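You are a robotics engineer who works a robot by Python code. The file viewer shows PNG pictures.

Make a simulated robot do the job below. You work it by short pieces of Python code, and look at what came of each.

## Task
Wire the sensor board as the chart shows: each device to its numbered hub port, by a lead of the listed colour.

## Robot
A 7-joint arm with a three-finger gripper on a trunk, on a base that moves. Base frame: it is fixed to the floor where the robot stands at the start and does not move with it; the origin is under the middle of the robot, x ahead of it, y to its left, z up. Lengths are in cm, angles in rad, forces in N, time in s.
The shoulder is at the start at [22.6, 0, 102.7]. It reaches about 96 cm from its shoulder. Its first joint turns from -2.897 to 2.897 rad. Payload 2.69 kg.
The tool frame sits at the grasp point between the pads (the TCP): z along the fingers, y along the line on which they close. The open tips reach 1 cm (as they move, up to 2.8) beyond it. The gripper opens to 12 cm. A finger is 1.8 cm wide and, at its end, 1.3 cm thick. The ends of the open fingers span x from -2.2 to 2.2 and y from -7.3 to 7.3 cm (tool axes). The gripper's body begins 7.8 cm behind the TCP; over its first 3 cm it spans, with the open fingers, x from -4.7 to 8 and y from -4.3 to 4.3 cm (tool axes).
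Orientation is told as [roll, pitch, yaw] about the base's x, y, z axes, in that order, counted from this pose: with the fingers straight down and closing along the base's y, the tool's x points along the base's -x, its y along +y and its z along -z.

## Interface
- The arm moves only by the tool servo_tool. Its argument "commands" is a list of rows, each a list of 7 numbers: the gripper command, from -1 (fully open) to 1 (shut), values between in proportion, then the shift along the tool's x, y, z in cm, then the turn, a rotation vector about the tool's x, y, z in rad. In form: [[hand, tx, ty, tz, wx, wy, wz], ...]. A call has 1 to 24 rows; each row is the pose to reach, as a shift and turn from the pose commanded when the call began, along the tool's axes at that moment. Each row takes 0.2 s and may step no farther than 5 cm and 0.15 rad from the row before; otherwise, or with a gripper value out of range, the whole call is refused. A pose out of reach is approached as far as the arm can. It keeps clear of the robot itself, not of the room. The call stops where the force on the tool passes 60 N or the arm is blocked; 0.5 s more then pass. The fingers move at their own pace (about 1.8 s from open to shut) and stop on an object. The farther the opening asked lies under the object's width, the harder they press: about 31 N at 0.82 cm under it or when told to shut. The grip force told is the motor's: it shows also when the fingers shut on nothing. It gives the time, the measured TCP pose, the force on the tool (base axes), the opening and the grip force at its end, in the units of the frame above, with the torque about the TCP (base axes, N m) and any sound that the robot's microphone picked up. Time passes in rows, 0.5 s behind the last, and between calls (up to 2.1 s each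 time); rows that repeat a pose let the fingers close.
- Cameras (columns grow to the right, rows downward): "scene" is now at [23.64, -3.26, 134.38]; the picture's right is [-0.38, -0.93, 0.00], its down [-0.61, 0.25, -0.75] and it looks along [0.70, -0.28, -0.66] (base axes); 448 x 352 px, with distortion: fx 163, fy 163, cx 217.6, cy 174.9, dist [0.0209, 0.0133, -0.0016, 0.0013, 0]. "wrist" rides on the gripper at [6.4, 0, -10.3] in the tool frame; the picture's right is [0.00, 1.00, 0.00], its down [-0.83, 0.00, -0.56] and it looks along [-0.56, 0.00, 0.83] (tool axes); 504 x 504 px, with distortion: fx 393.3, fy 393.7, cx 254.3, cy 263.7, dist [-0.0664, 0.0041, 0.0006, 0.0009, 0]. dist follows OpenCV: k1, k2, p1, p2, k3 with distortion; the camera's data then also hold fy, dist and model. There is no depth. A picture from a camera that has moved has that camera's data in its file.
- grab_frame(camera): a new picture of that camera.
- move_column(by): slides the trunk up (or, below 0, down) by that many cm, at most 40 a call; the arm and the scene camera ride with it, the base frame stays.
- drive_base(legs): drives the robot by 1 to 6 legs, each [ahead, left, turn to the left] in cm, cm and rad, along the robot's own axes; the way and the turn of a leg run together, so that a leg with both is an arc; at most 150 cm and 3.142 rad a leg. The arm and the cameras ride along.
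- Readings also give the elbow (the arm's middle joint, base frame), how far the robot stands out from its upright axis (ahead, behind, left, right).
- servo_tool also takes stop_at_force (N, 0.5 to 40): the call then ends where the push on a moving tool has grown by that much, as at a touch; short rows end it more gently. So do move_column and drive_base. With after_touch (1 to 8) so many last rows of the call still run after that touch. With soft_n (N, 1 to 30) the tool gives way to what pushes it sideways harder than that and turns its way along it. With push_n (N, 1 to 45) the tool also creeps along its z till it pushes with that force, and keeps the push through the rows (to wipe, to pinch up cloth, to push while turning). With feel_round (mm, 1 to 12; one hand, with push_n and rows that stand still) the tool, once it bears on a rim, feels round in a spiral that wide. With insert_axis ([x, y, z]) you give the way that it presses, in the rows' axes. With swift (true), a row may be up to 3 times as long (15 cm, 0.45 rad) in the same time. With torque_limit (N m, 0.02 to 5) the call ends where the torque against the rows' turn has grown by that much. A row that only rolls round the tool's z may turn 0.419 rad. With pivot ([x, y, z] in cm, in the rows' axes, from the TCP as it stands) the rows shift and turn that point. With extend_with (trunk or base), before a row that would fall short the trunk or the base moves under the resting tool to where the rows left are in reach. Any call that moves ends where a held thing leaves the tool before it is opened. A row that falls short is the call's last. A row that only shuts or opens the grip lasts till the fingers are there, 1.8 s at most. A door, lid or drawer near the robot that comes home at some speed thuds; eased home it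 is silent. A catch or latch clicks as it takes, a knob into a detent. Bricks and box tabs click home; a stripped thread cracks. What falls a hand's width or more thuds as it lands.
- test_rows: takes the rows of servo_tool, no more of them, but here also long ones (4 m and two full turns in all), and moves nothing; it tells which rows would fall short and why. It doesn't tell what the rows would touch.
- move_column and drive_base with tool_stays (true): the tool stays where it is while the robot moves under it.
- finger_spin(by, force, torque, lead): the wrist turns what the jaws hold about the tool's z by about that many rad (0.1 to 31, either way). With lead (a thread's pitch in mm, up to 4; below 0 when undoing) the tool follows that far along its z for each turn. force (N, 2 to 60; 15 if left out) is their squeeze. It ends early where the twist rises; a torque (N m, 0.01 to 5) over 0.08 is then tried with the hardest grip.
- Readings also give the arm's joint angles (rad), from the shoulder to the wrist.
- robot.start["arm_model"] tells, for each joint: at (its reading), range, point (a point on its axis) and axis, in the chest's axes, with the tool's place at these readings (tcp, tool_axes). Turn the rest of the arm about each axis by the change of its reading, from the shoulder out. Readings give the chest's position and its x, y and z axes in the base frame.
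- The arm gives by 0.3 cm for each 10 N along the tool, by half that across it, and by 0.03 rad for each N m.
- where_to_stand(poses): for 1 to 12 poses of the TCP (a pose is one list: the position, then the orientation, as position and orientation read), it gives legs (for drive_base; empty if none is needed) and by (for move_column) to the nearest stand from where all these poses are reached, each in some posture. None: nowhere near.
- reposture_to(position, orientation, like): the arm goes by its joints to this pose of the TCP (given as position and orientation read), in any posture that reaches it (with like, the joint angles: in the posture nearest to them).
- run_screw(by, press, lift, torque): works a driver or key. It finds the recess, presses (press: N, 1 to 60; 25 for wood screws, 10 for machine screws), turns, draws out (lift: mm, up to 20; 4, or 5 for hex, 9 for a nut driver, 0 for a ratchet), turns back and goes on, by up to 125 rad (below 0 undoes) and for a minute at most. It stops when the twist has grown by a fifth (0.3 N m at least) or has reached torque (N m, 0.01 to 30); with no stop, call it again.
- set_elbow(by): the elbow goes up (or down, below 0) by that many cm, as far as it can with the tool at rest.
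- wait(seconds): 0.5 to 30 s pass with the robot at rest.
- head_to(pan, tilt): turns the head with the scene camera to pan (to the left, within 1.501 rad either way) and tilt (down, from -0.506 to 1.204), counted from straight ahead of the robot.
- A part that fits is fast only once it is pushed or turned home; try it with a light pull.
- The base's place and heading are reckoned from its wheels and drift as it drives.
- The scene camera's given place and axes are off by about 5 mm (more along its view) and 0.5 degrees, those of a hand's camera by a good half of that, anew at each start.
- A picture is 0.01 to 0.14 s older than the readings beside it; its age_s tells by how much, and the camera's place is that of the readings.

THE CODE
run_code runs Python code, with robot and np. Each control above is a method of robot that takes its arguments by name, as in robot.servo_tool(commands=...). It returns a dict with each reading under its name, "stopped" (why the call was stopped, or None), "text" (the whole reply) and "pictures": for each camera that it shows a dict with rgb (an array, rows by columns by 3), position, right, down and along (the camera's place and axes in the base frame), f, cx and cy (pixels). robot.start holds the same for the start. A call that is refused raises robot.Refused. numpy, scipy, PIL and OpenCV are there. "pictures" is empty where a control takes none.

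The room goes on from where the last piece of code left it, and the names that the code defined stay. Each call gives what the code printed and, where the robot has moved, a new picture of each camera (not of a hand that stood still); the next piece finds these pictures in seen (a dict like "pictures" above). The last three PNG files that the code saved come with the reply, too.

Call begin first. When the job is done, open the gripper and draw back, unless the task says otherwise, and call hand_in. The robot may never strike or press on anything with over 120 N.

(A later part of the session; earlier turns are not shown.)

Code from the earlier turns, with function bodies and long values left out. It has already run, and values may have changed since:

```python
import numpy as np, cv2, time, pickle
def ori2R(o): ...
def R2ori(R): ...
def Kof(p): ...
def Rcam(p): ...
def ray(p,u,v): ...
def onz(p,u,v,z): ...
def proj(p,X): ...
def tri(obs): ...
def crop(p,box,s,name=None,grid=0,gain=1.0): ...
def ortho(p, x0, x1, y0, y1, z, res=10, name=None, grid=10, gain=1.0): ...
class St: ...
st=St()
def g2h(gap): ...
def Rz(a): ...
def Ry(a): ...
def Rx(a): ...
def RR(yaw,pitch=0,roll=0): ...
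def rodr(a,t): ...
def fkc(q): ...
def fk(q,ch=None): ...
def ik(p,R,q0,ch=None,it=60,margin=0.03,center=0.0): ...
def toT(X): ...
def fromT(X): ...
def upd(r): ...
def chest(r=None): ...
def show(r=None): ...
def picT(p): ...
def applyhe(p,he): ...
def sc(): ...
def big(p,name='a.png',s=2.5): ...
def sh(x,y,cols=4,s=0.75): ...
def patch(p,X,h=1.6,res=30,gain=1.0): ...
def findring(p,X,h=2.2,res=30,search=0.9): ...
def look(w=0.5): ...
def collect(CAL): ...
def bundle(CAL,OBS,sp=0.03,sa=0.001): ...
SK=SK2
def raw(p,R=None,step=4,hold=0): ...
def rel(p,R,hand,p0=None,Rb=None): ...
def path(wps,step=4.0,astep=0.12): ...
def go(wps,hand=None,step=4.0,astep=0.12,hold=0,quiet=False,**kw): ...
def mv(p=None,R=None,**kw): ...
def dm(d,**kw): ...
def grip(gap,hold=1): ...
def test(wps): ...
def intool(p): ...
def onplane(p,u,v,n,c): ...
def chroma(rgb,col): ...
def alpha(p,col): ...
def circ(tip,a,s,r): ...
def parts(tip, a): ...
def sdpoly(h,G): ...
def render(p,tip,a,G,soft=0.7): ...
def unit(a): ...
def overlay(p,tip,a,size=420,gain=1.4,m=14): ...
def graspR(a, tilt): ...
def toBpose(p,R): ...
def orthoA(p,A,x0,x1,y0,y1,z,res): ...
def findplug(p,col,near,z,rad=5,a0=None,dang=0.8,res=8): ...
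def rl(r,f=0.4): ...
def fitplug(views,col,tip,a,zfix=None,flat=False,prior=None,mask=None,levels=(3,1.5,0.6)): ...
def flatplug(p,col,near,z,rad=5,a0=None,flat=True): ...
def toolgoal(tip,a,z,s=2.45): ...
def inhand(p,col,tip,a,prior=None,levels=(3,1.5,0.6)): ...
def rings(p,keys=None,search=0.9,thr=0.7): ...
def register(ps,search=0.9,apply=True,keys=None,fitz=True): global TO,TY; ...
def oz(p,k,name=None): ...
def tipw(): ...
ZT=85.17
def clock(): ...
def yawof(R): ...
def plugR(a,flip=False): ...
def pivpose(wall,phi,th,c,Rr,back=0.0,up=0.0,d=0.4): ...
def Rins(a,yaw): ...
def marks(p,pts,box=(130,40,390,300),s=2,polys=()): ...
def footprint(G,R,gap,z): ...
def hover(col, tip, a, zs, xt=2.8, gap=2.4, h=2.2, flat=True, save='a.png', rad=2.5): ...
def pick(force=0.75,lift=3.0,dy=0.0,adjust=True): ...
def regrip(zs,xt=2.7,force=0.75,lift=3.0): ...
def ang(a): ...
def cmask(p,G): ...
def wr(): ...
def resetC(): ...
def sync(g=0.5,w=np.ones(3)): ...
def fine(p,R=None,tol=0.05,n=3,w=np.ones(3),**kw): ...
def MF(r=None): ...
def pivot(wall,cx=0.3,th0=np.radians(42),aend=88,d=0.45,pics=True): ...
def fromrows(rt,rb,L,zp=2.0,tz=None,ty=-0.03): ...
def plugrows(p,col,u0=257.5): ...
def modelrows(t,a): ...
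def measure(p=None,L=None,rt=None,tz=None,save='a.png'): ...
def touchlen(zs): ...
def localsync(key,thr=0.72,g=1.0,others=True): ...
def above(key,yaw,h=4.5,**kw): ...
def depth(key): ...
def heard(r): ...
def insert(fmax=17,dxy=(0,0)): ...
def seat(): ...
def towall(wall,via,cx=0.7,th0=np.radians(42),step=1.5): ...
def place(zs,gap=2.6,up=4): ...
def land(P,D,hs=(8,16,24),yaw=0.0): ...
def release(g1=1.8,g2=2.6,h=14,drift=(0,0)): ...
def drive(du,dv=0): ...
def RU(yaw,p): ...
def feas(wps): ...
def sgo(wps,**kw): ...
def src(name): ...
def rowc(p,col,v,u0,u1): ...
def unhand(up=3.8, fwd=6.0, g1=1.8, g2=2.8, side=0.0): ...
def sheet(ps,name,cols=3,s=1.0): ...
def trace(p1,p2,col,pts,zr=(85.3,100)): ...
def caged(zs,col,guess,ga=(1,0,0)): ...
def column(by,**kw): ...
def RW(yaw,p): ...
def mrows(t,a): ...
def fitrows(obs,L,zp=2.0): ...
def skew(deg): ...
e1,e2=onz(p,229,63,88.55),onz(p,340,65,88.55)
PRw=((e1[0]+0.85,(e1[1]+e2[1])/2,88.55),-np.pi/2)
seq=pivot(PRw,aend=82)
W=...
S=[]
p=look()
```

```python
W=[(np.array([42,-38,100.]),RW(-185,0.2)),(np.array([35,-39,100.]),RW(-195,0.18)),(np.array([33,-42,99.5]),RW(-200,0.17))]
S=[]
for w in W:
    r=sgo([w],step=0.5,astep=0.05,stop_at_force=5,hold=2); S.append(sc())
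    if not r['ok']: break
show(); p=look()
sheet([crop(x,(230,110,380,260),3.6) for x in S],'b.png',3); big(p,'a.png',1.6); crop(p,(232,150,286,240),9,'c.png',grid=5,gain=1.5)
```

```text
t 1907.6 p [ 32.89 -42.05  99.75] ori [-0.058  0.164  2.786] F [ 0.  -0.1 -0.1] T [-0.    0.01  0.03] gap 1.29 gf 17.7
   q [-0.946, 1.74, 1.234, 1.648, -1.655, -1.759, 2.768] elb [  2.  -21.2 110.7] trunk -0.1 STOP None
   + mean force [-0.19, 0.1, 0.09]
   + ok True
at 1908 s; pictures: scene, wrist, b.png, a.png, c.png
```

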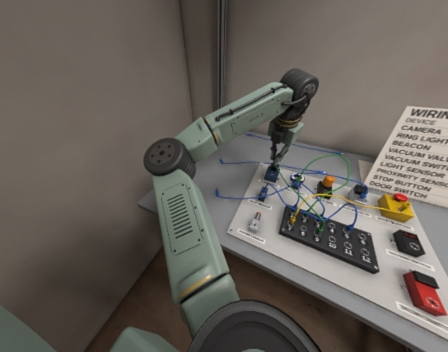

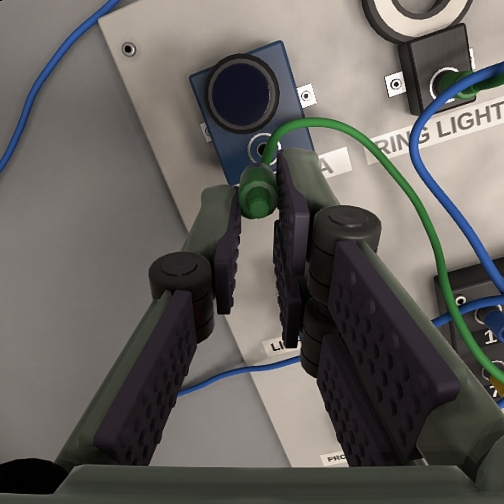

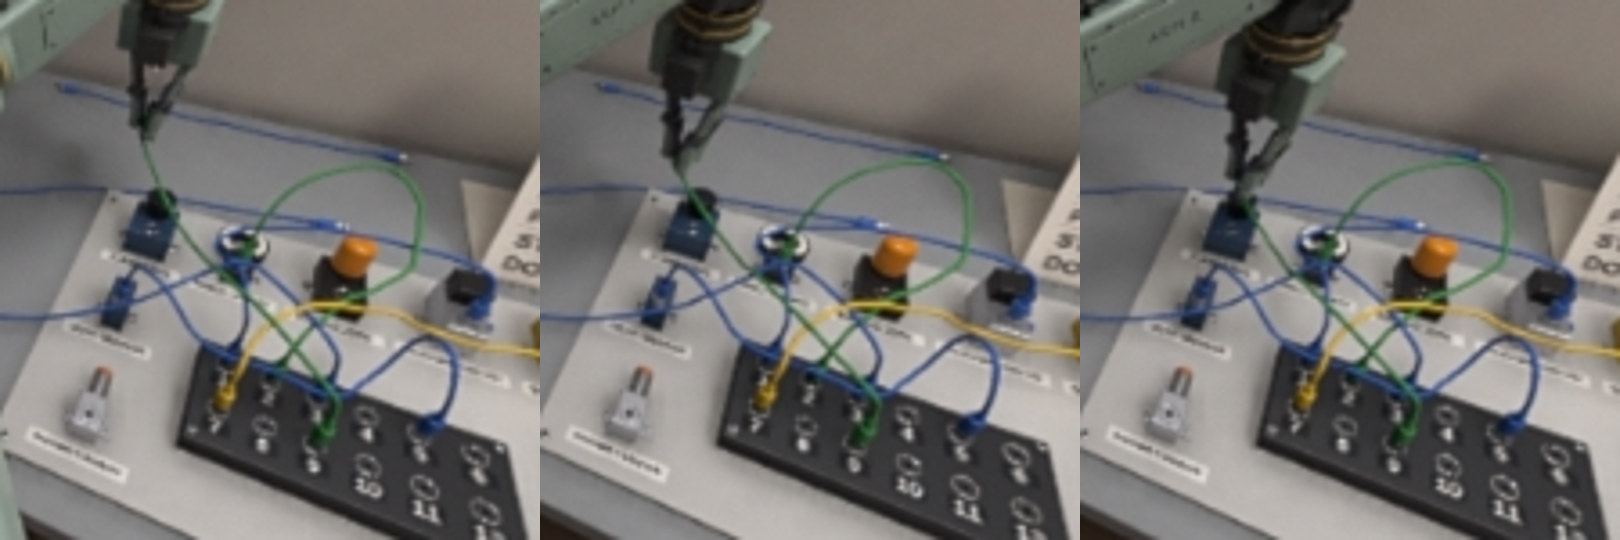

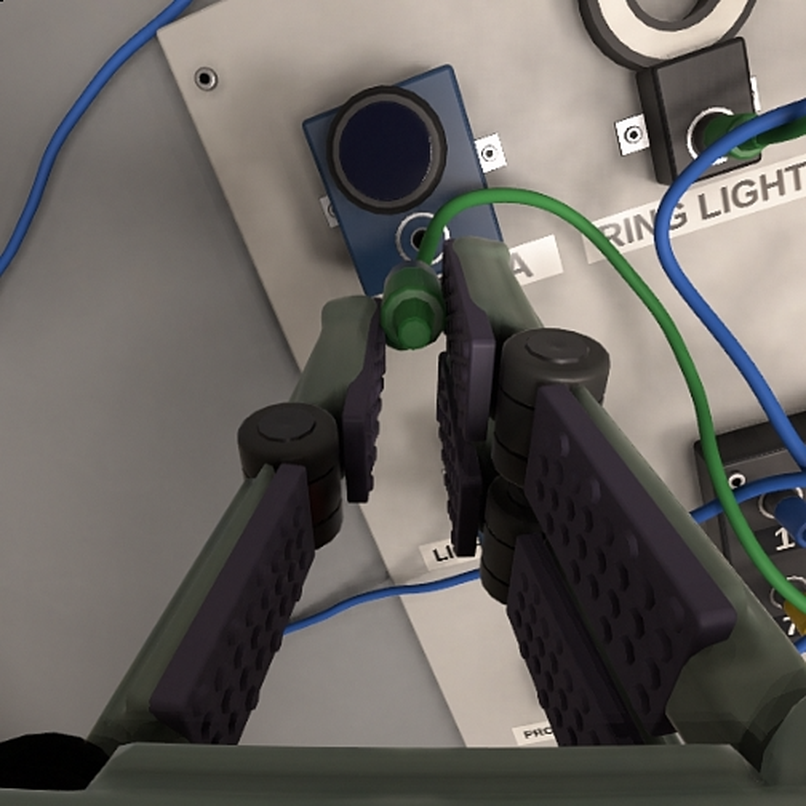

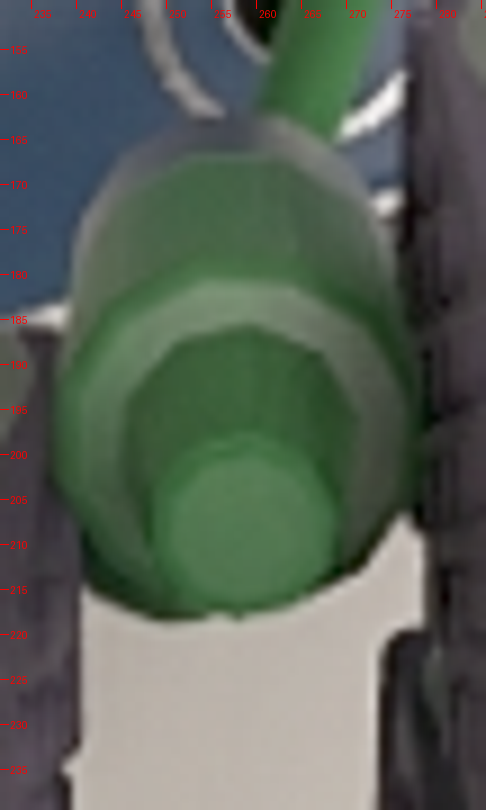

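```python
st.H=fitrows([162.3,166.6,np.nan,185.2,198.0,217.3],st.L)
Y=np.radians(-200); Rg=Rins(st.H[1],Y); G=SK['camera']-Rg@st.H[0]; print(G.round(2))
Pp=[]
for d in ([0,9,4.5],[0,8,1.0],[0,4.5,0.9]):
    r=sgo([(G+d,Rg)],step=0.4,astep=0.05,stop_at_force=4.5,hold=2); Pp.append(look())
    if not r['ok']: break
show(); s=sc(); sheet(Pp,'a.png',3); crop(s,(230,110,380,260),6,'b.png')
```

```text
fitrows tip [ 0.56 -0.01  4.32] ang 99.6 pivot 0.95 res [ 0.  -0.3  0.6 -0.5  0.1]
[ 33.18 -41.94  93.73]
t 1920.2 p [ 33.37 -37.7   94.91] ori [-0.     0.168  2.786] F [-0.   0.2  0.5] T [0.   0.04 0.01] gap 1.29 gf 17.8
   q [-1.037, 1.634, 1.262, 1.649, -1.614, -1.71, 2.88] elb [ -0.6 -18.9 107. ] trunk -0.1 STOP None
   + mean force [0.06, -0.07, 0.09]
at 1920 s; pictures: scene, wrist, a.png, b.png
```

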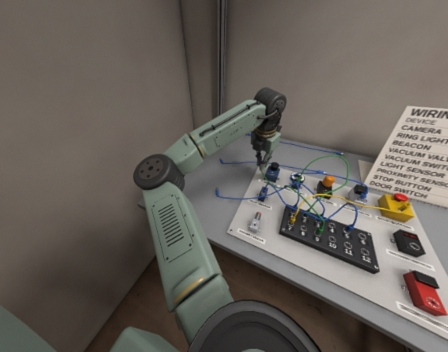

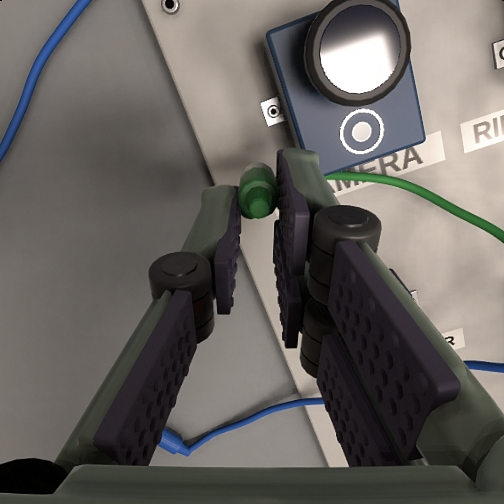

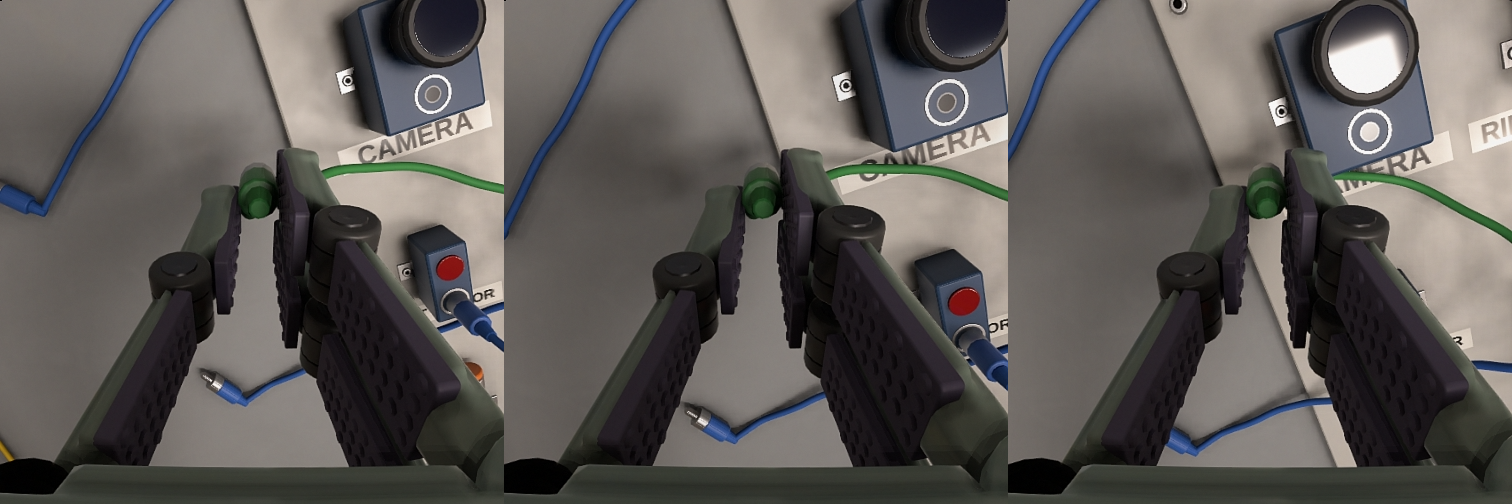

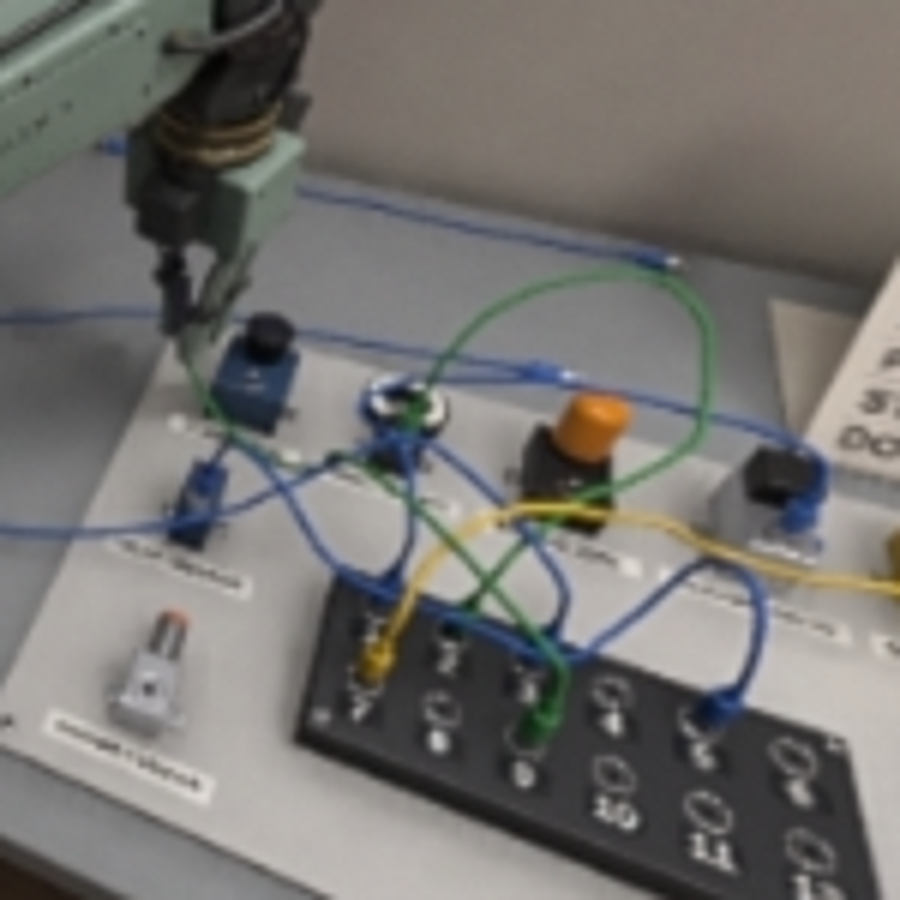

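```python
Pp=[]
for d in ([-2.8,3.5,0.9],[-3.0,0.3,0.9],[-0.8,0.1,1.1]):
    r=sgo([(G+d,Rg)],step=0.3,astep=0.05,stop_at_force=4.5,hold=2); Pp.append(look())
    if not r['ok']: break
show(); s=sc(); sheet(Pp,'a.png',3); crop(s,(230,130,330,230),8,'b.png',gain=1.3)
```

```text
t 1929.3 p [ 32.34 -41.96  95.02] ori [-0.     0.167  2.788] F [-0.   0.2 -0.7] T [0.02 0.05 0.  ] gap 1.29 gf 17.5
   q [-0.995, 1.646, 1.264, 1.716, -1.63, -1.705, 2.768] elb [  0.5 -20.  107.6] trunk -0.1 STOP None
   + mean force [-0.22, 0.27, 0.15]
at 1929 s; pictures: scene, wrist, a.png, b.png
```

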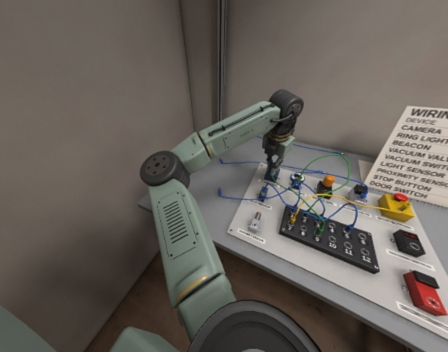

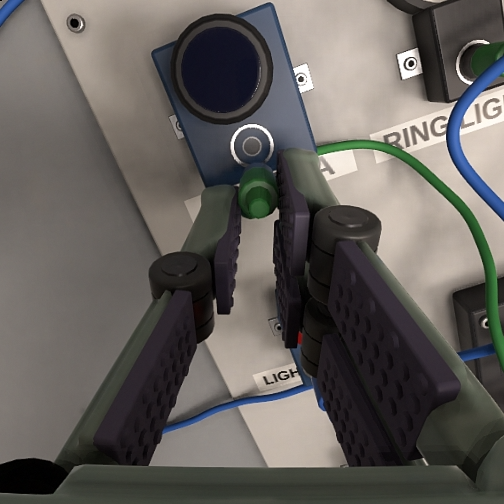

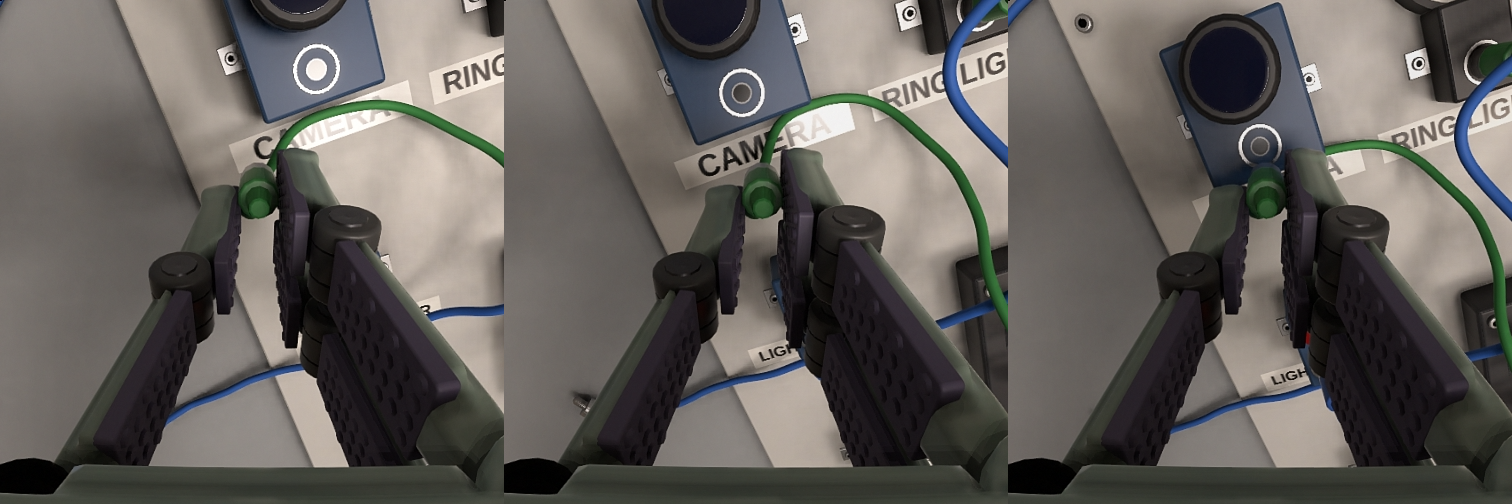

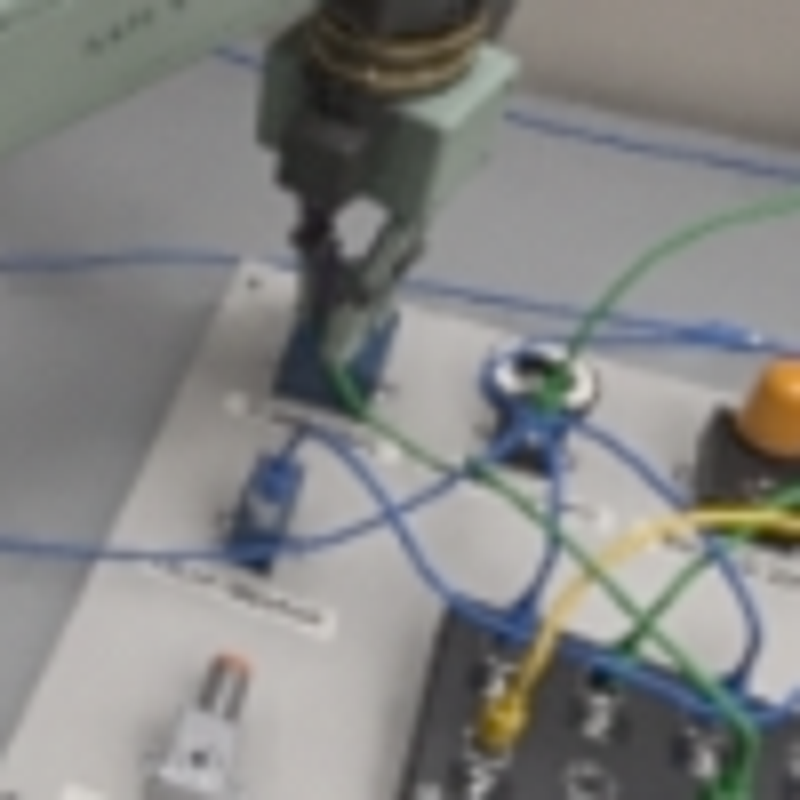

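```python
r=above('camera',Y,h=1.7,step=0.3,stop_at_force=4.5); print(r['ok']); pa=st.pic
if r['ok']:
    ok=insert(); show()
    if ok: print(seat())
    sheet([crop(pa,(130,20,370,280),2.3),crop(st.pre,(190,100,330,280),3.33),crop(st.post,(190,100,330,280),3.33)],'a.png',3)
```

```text
no ring seen
   no ring seen
True
   no ring seen
   SOUND heard snap
   depth,Fz,Fxy [(-0.05, 0.3, 0.4), (-0.09, 1.4, 3.1), (0.15, 3.0, 0.8), (0.22, 4.1, 0.7), (0.35, 6.3, 1.9), (0.38, 6.8, 1.1), (0.4, 10.0, 0.9), (0.44, 11.2, 1.2), (0.87, 8.7, 1.5)] snap True
t 1943.6 p [ 33.32 -41.89  92.83] ori [-0.002  0.178  2.786] F [ 2.1 -0.2  9.5] T [-0.01 -0.16  0.01] gap 1.29 gf 17.1
   q [-0.988, 1.625, 1.299, 1.71, -1.599, -1.669, 2.777] elb [  0.8 -19.9 106.5] trunk -0.1 STOP None
   + mean force [1.49, -0.02, 8.65]
   + heard snap
   + ok True
   pressed [ 0.5  1.7 15.2] depth 0.81
   pulled [ 0.6  0.  -4.2] depth 0.88
True
at 1952 s; pictures: scene, wrist, a.png
```

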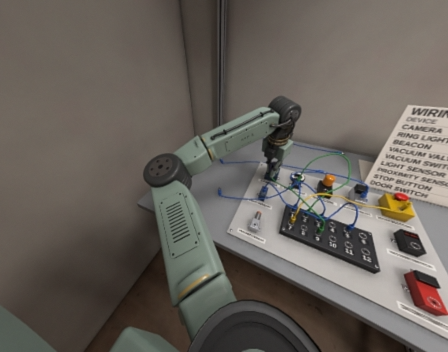

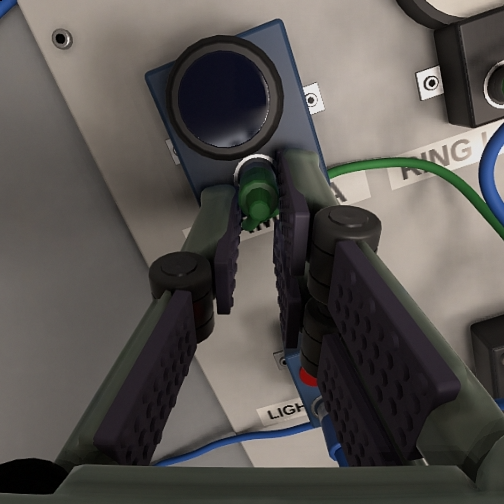

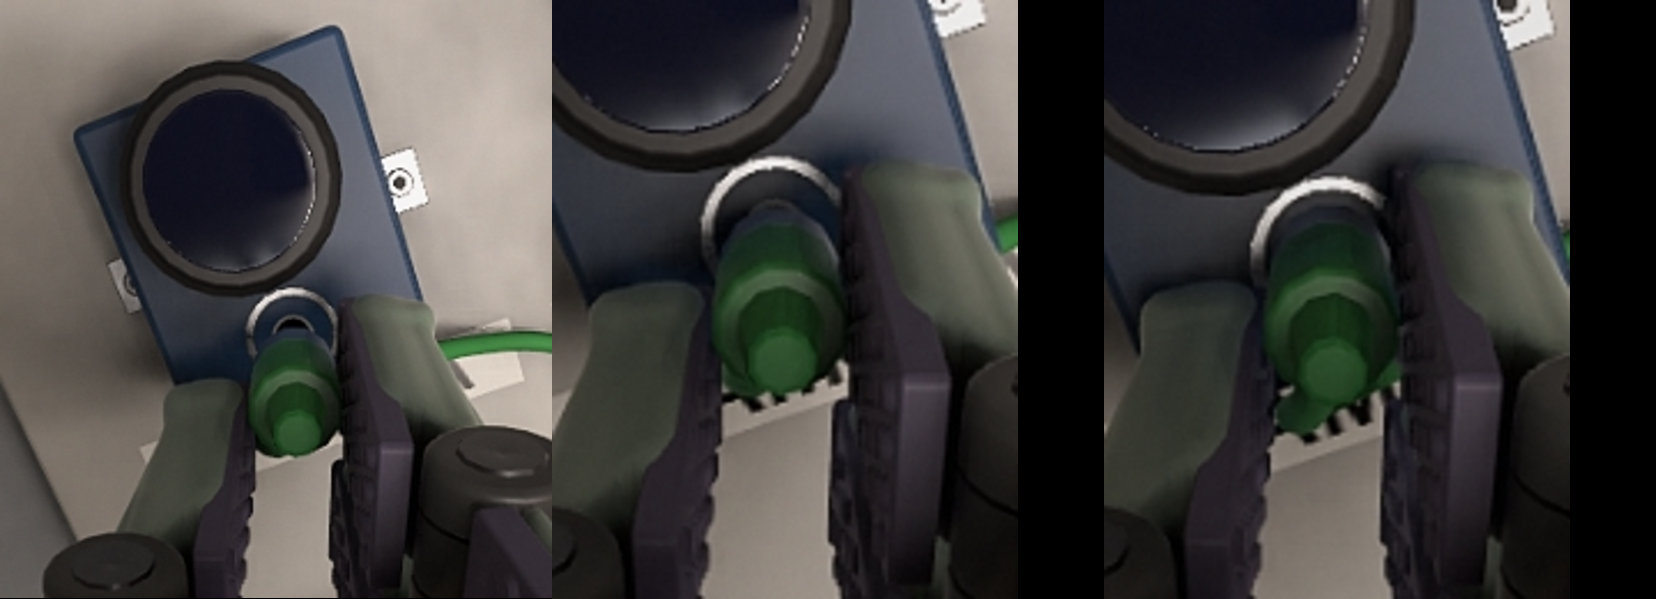

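```python
grip(1.75,hold=1); r=dm([-0.3,0,6],step=0.3,stop_at_force=4.5,hold=2); print(r['ok']); pa=look()
if r['ok']:
    r=dm([-2,0,8],step=0.4,stop_at_force=4.5,hold=2); print(r['ok'])
if r['ok']:
    r=sgo([(np.array([29,-50,114.]),RW(-180,0.3))],step=1.5,hold=1,hand=g2h(9)); pb=look()
    r=sgo([(np.array([29,-62,114.]),RW(-180,0.3))],step=1.5,hold=1); pc=look()
    r=sgo([(np.array([22,-62,114.]),RW(-180,0.3))],step=1.5,hold=1); pd=look(); show()
    sheet([pa,pb,pc,pd],'a.png',2,1.4)
```

```text
True
True
t 1970.1 p [ 21.97 -61.85 114.08] ori [-0.     0.306  3.139] F [-0.7 -0.4  0.1] T [0.03 0.02 0.  ] gap 8.97 gf 0.0
   q [-0.721, 2.082, 1.044, 1.794, -1.92, -1.805, 1.913] elb [  3.3 -30.3 123. ] trunk -0.1 STOP None
   + mean force [-0.38, -0.34, -0.15]
at 1970 s; pictures: scene, wrist, a.png
```

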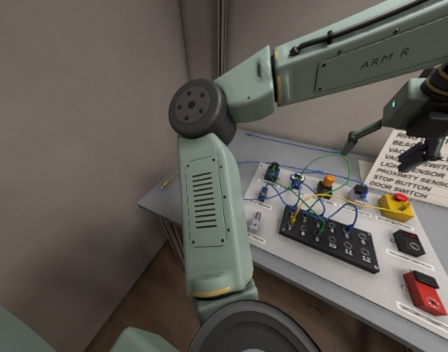

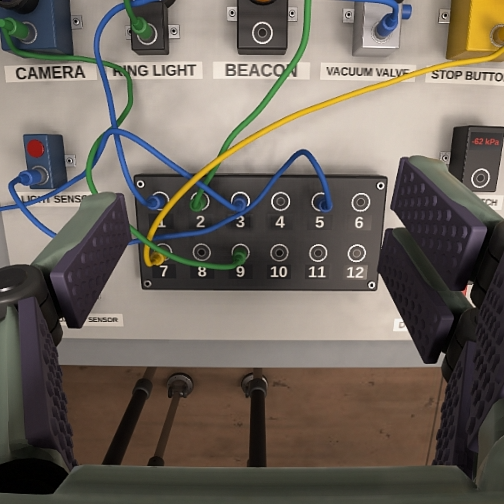

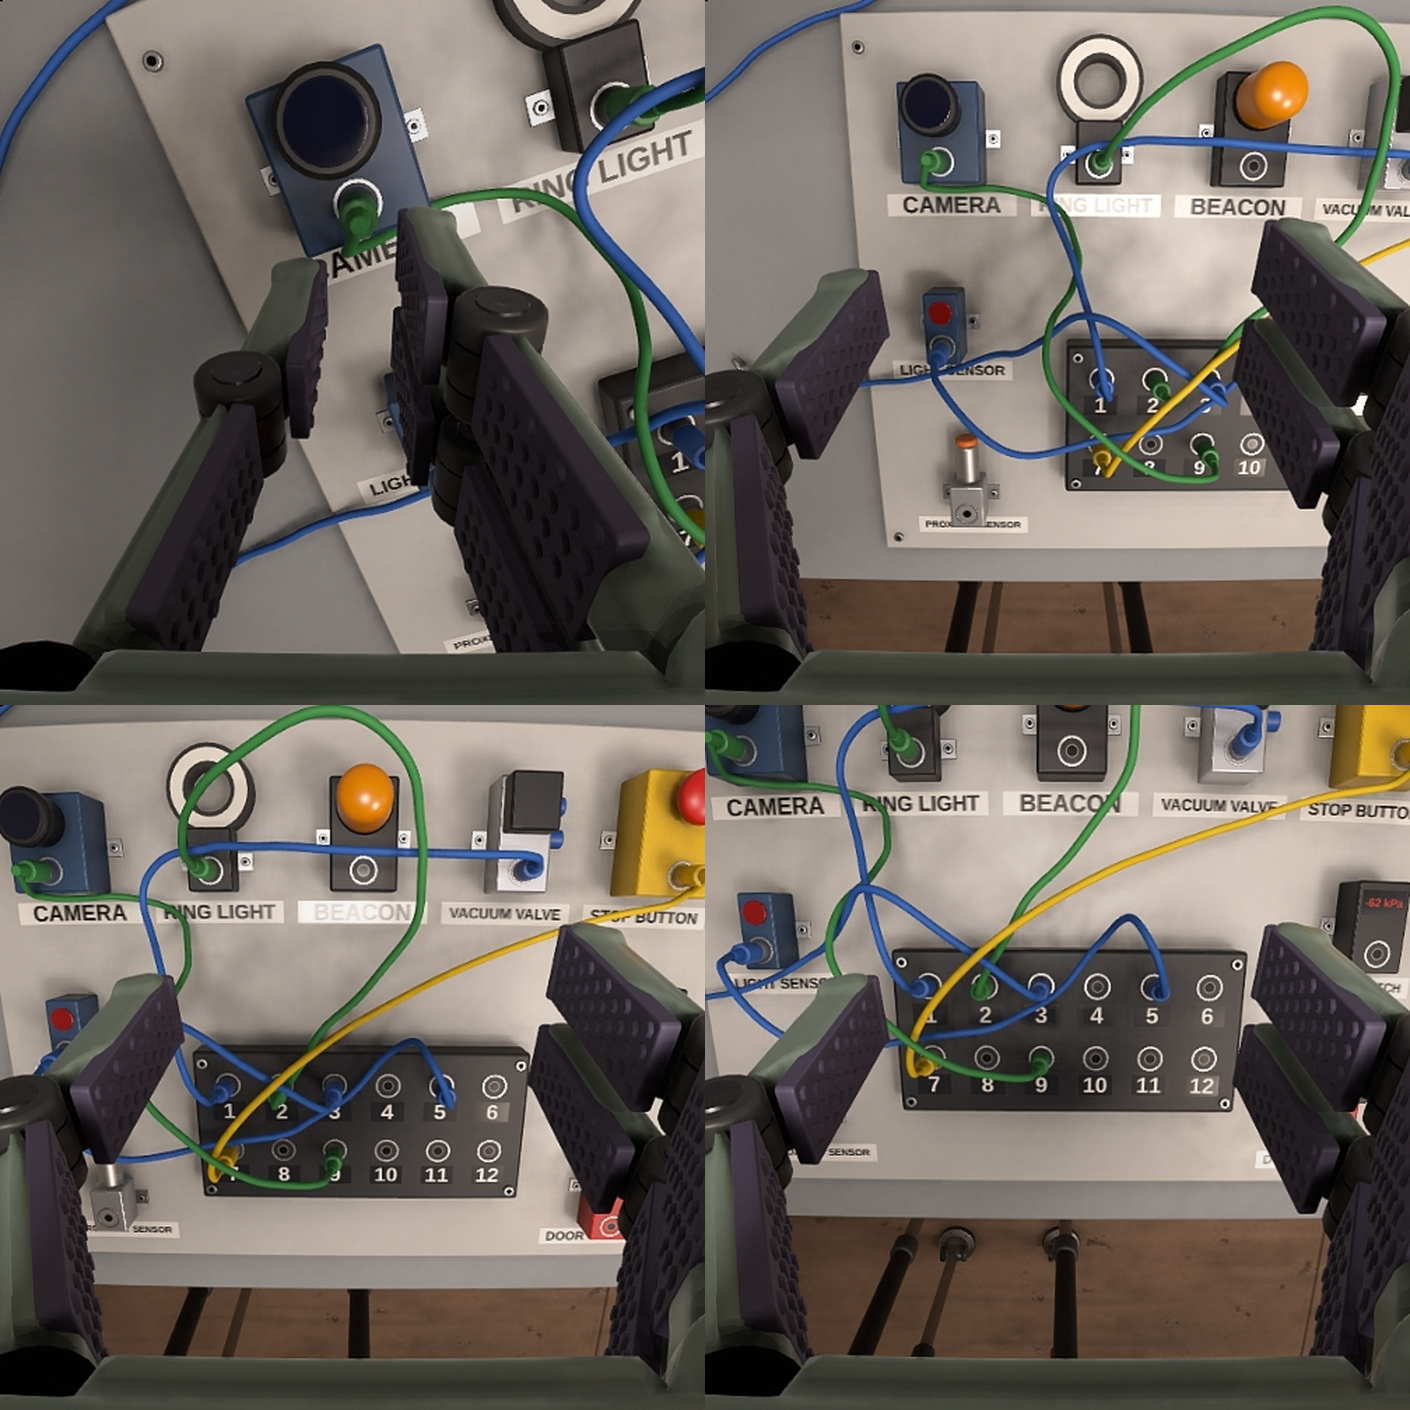

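```python
def ridge(p,col,u,v,h=6):
    al=cv2.GaussianBlur(alpha(p,col),(0,0),2.0); u,v=int(u),int(v); w=al[max(v-h,0):v+h+1,max(u-h,0):u+h+1]; V,U=np.mgrid[max(v-h,0):v+h+1,max(u-h,0):u+h+1]
    sc_=w-0.01*np.hypot(U-u,V-v); i=np.unravel_index(sc_.argmax(),w.shape); return U[i],V[i]
def trace2(p1,ps,col,pts,zr=(88,110)):
    als=[cv2.GaussianBlur(alpha(q,col),(0,0),2.0) for q in ps]; out=[]
    for u,v in pts:
        u,v=ridge(p1,col,u,v); o,d=ray(p1,u,v); zs=np.arange(zr[0],zr[1],0.05); X=o+d*((zs-o[2])/d[2])[:,None]; S=0
        for q,al in zip(ps,als):
            uv=proj(q,X).astype(np.float32); S=S+cv2.remap(al,uv[:,0][None],uv[:,1][None],cv2.INTER_LINEAR)[0]
        i=S.argmax(); out.append(X[i]); print(col,(int(u),int(v)),X[i].round(1),round(float(S[i]),2))
    return np.array(out)
f=lambda x,y:(x/1.4,(y-705)/1.4)
g2=trace2(pc,[pb,pd],'g',[f(320,1040),f(365,990),f(410,945),f(423,880),f(420,810),f(400,750),f(370,718),f(335,710),f(280,730),f(225,770),f(190,810),f(185,850)])
b1=trace2(pc,[pb,pd],'b',[f(150,900),f(175,857),f(260,848),f(365,852),f(470,853),f(535,857)])
yy=trace2(pc,[pb,pd],'y',[f(220,1145),f(260,1100),f(310,1055),f(380,1008),f(450,972),f(520,943)])
g9=trace2(pc,[pb,pd],'g',[f(325,1183),f(290,1187),f(250,1180),f(190,1150),f(160,1118)])
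```

```text
g (224, 243) [ 24.7 -59.7  95.9] 1.61
g (261, 203) [ 28.  -62.5  97.3] 0.82
g (290, 168) [ 30.5 -64.5  97.5] 1.52
g (301, 125) [ 33.3 -65.1  98.3] 1.67
g (300, 75) [ 36.2 -64.8  99.5] 0.86
g (286, 32) [ 38.3 -63.8 100.7] 0.92
g (262, 10) [ 39.4 -62.4 101. ] 0.95
g (239, 3) [ 39.7 -61.2 101.4] 0.9
g (199, 15) [ 37.3 -59.6 107.2] 0.94
g (159, 43) [ 37.9 -56.3 100. ] 0.89
g (134, 74) [ 36.6 -54.1  98.1] 0.84
g (130, 99) [ 35.3 -53.   95.6] 0.79
b (102, 139) [ 32.6 -49.3  91.8] 1.27
b (122, 107) [ 34.9 -52.   94.2] 1.6
b (185, 101) [ 34.8 -57.4  98.1] 0.84
b (260, 104) [ 35.3 -62.5  92. ] 0.85
b (335, 106) [ 34.8 -67.8  95.7] 0.77
b (381, 111) [ 34.9 -72.8  90.7] 1.0
y (158, 320) [ 15.5 -52.5  90. ] 1.07
y (185, 282) [ 22.  -56.7  97.3] 1.61
y (222, 250) [ 24.2 -59.6  96.4] 1.57
y (271, 218) [ 26.5 -63.4  95.2] 0.82
y (323, 191) [ 28.4 -67.7  93.3] 0.82
y (372, 171) [ 29.9 -72.4  90.6] 1.07
g (231, 341) [ 15.3 -60.   94.1] 1.34
g (207, 343) [ 15.8 -58.   95.4] 1.31
g (178, 339) [ 16.5 -55.7  96. ] 1.45
g (136, 314) [ 18.8 -52.4  96.2] 1.42
g (114, 295) [ 20.4 -50.6  95.9] 0.79
at 1970 s; pictures: none, as the robot has not moved
```

```python
r=sgo([(np.array([28,-40,113.]),RW(-150,0.25)),(np.array([36,-18,99.]),RW(-120,0))],step=2.5,hold=2,hand=g2h(4)); p=look()
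tip,a,e,s_=flatplug(p,'b',(39,-16.5),85.8,rad=4,a0=[0.75,0.65]); print(tip.round(2),a.round(3),e,s_)
h=hover('b',tip,a,ZT,xt=3.05,gap=3.2); show(); skew(33)
```

```text
[ 38.67 -16.58  85.8 ] [0.727 0.687 0.002] 0.10244546479430411 0.7148663556134259
   plug [ 38.73 -16.54  85.81] [0.729 0.684 0.009] e 0.106 s 0.73
t 1977.7 p [ 36.41 -18.65  89.89] ori [-0.001  0.003 -2.386] F [0.4 0.2 0.1] T [0.02 0.   0.01] gap 3.18 gf 0.1
   q [-1.005, 1.656, 1.428, 1.08, -1.58, -1.735, 2.314] elb [  0.4 -19.5 107.6] trunk -0.1 STOP None
   + mean force [-0.07, -0.04, -0.02]
at 1978 s; pictures: scene, wrist, a.png, b.png
```

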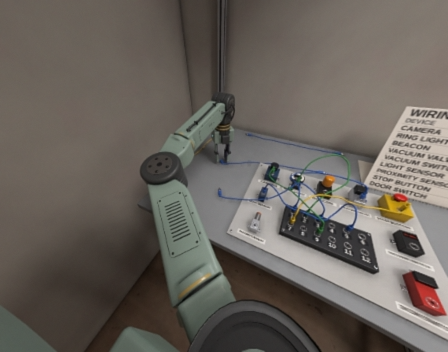

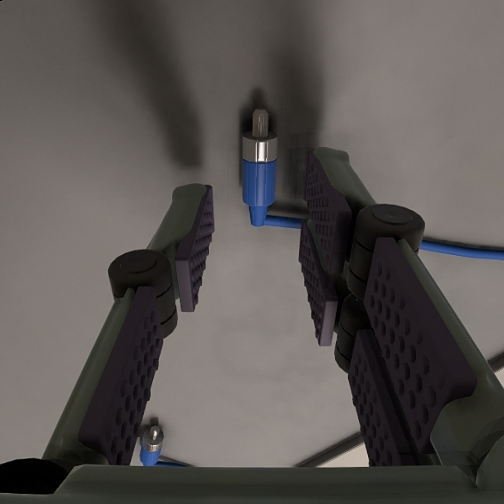

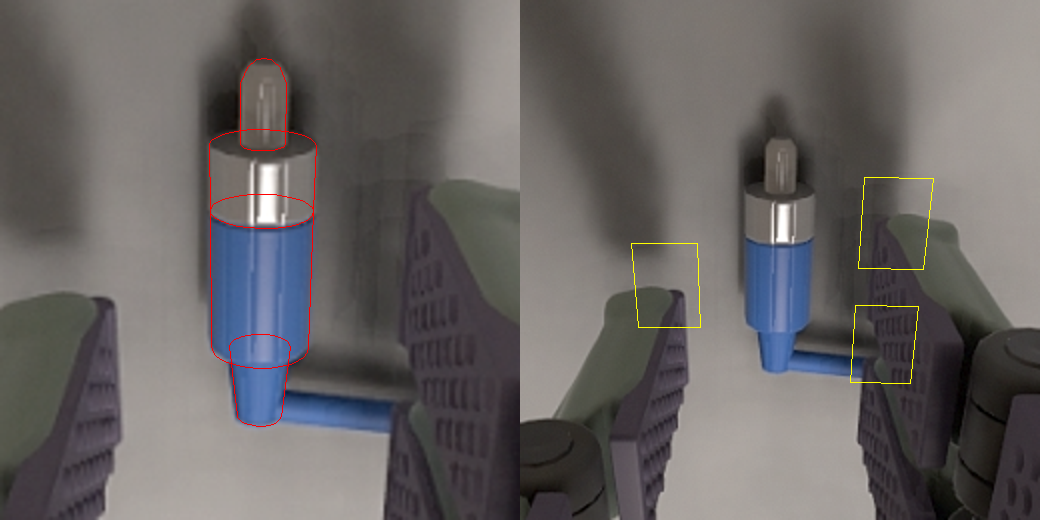

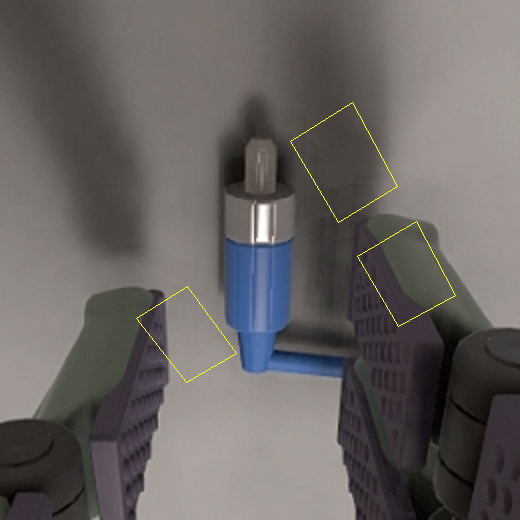

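```python
t,aa=pick(dy=-0.1); overlay(intool(st.pic),t,aa,450).save('a.png')
W=[(np.array([42,-9,96.]),RW(-95,0.1)),(np.array([43,-3,108.]),RW(-90,0.35)),(np.array([40,-4,122.]),RW(-80,0.65)),(np.array([33,-9,134.]),RW(-40,0.8))]
test(W)
```

```text
touch: tips over surface 0.31 stopped True
   caged [3.04 0.36 2.2 ] [ 0.99  0.16 -0.01] 0.105
   gap 1.29 gf 16.7
   in hand [ 3.16 -0.16  2.18] [ 1.   -0.06 -0.02] 0.065 gap 1.29
would fall short: row 1, 2, 3, 4 (row 1: the arm is stretched; short by 2.4 cm and 0.035 rad; another posture of the arm reaches the last pose; with extend_with the robot looks for a place from which the rows are in reach)
at 1988 s; pictures: scene, wrist, a.png
```

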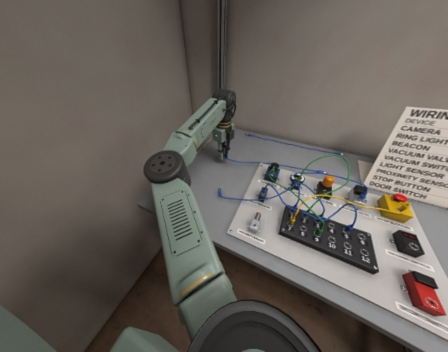

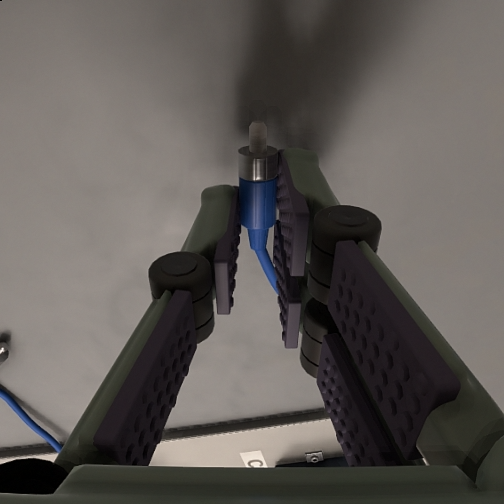

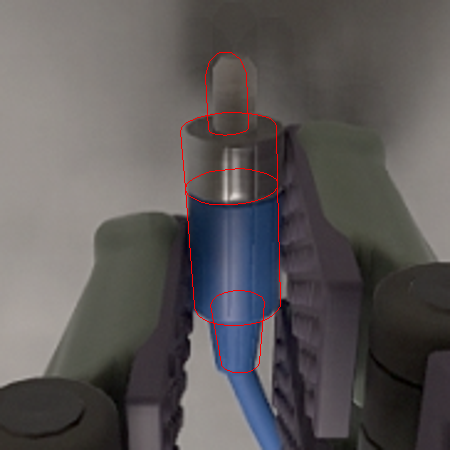

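```python
st.H=(np.array([3.2,0,2.06]),unit([1,0,-0.02]))
W=[(np.array([40,-13,94.]),RW(-100,0.35)),(np.array([41,-5,98.]),RW(-92,0.65)),(np.array([40,-3,110.]),RW(-88,0.8)),(np.array([36,-5,122.]),RW(-75,0.85)),(np.array([28,-10,134.]),RW(-35,0.85))]
test(W); S=[]
for w in (W[:2],W[2:3],W[3:4],W[4:5]):
    r=sgo(w,step=0.8,astep=0.06,hold=2); S.append(sc())
    if not r['ok']: break
show()
sheet([crop(x,(170,90,350,220),4) for x in S],'b.png',2)
```

```text
every row is in reach
t 2005.7 p [ 27.7   -9.99 133.94] ori [ 0.582 -0.663 -0.824] F [-0.3 -0.8 -0.6] T [0.01 0.03 0.  ] gap 1.29 gf 16.5
   q [-1.311, 2.03, 0.773, 0.92, -1.691, -1.623, 0.761] elb [-11.7 -18.7 121.6] trunk 0.2 STOP None
   + mean force [-0.21, 0.15, -0.01]
   + ok True
at 2006 s; pictures: scene, wrist, b.png
```

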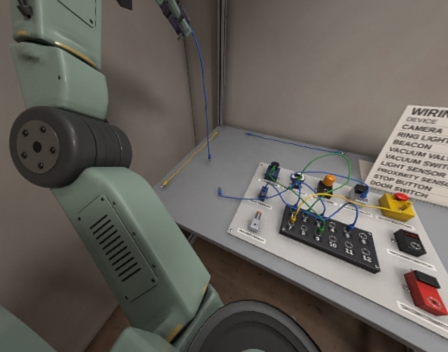

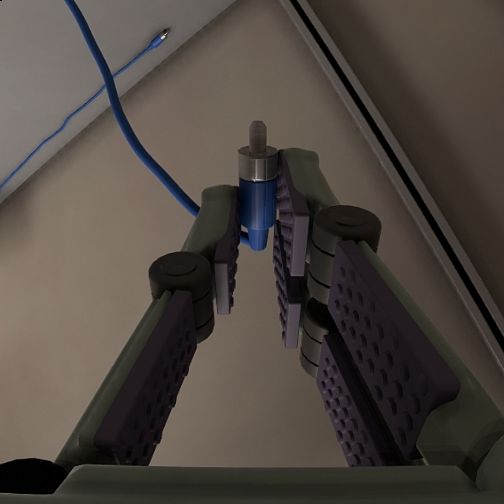

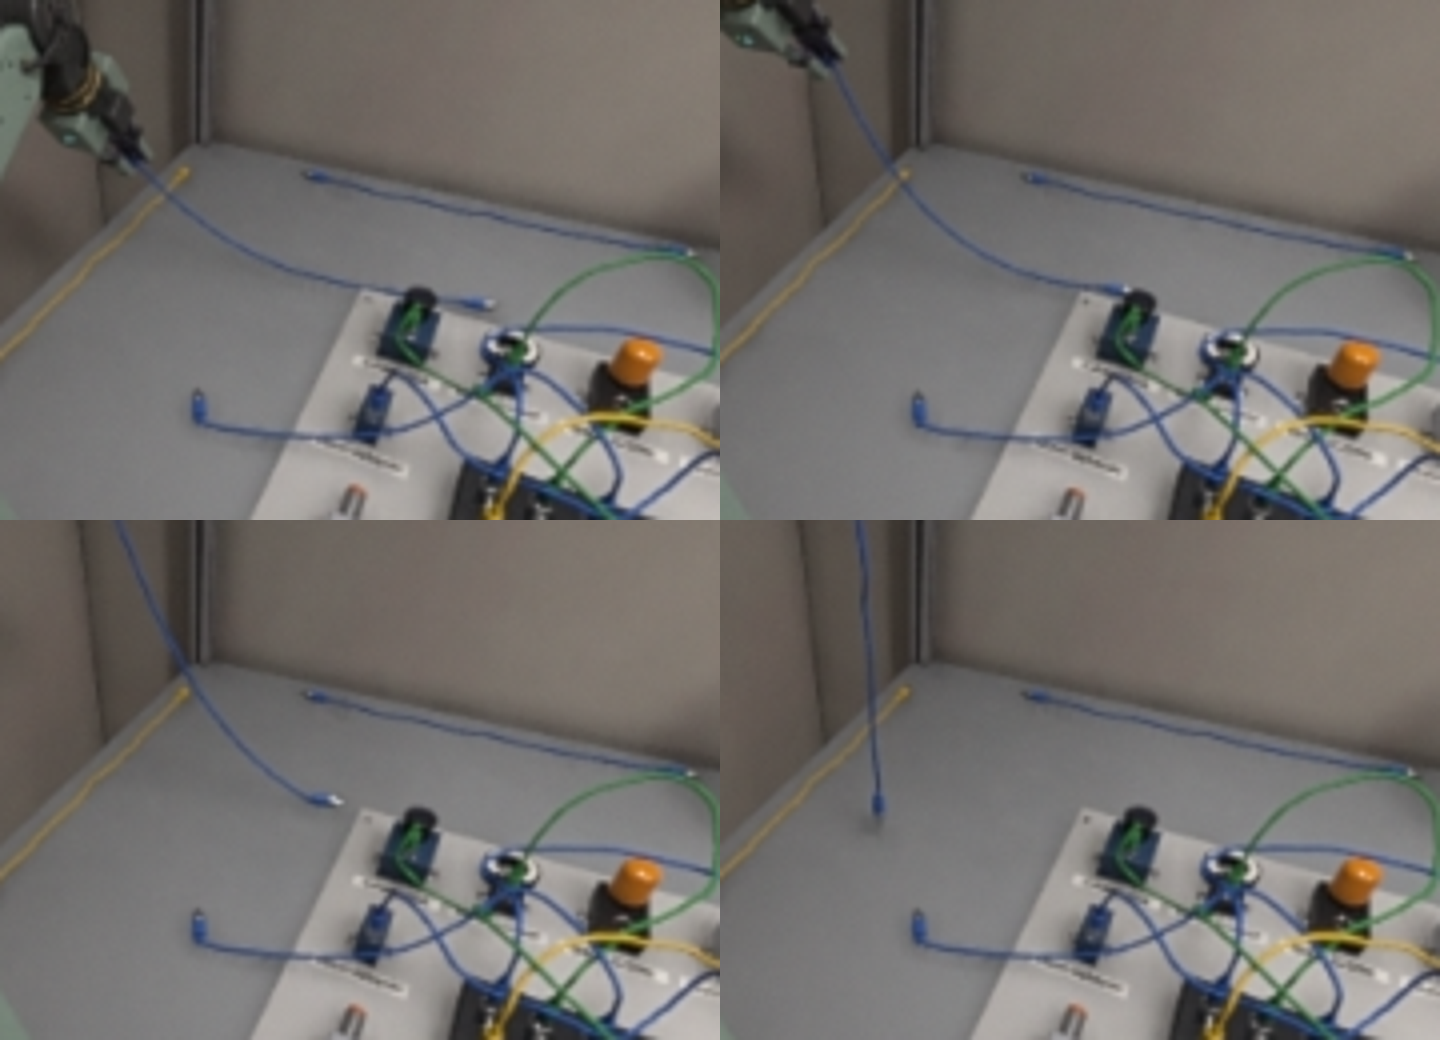

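```python
W=[(np.array([29,-13,134.5]),RW(5,0.8)),(np.array([26,-17,129.]),RW(15,0.8)),(np.array([18,-29,120.]),RW(38,0.5)),(np.array([9,-38,107.]),RW(62,0.12))]
r=sgo(W[:1],step=0.7,astep=0.06,hold=3); r=sgo(W[1:],step=1.0,astep=0.06,hold=1); s1=sc()
PLf=((8.7,-41.6,88.55),np.pi/2)
towall(PLf,[(np.array([8.7,-39,99.]),RR(np.pi/2,-0.5))]); show()
p=look(); s=sc(); big(p,'a.png',1.6)
sheet([crop(x,(150,100,350,260),4) for x in (s1,s)],'b.png',2)
```

```text
t 2027.2 p [  8.5  -40.01  94.07] ori [ 0.001 -0.733  1.566] F [-0.1  0.3  0.2] T [ 0.02 -0.03 -0.02] gap 1.29 gf 17.0
   q [-1.056, 2.135, 1.48, 2.431, -1.833, -1.916, -2.878] elb [ -3.6 -23.5 122.9] trunk 0.2 STOP None
   + ok True
at 2028 s; pictures: scene, wrist, a.png, b.png
```

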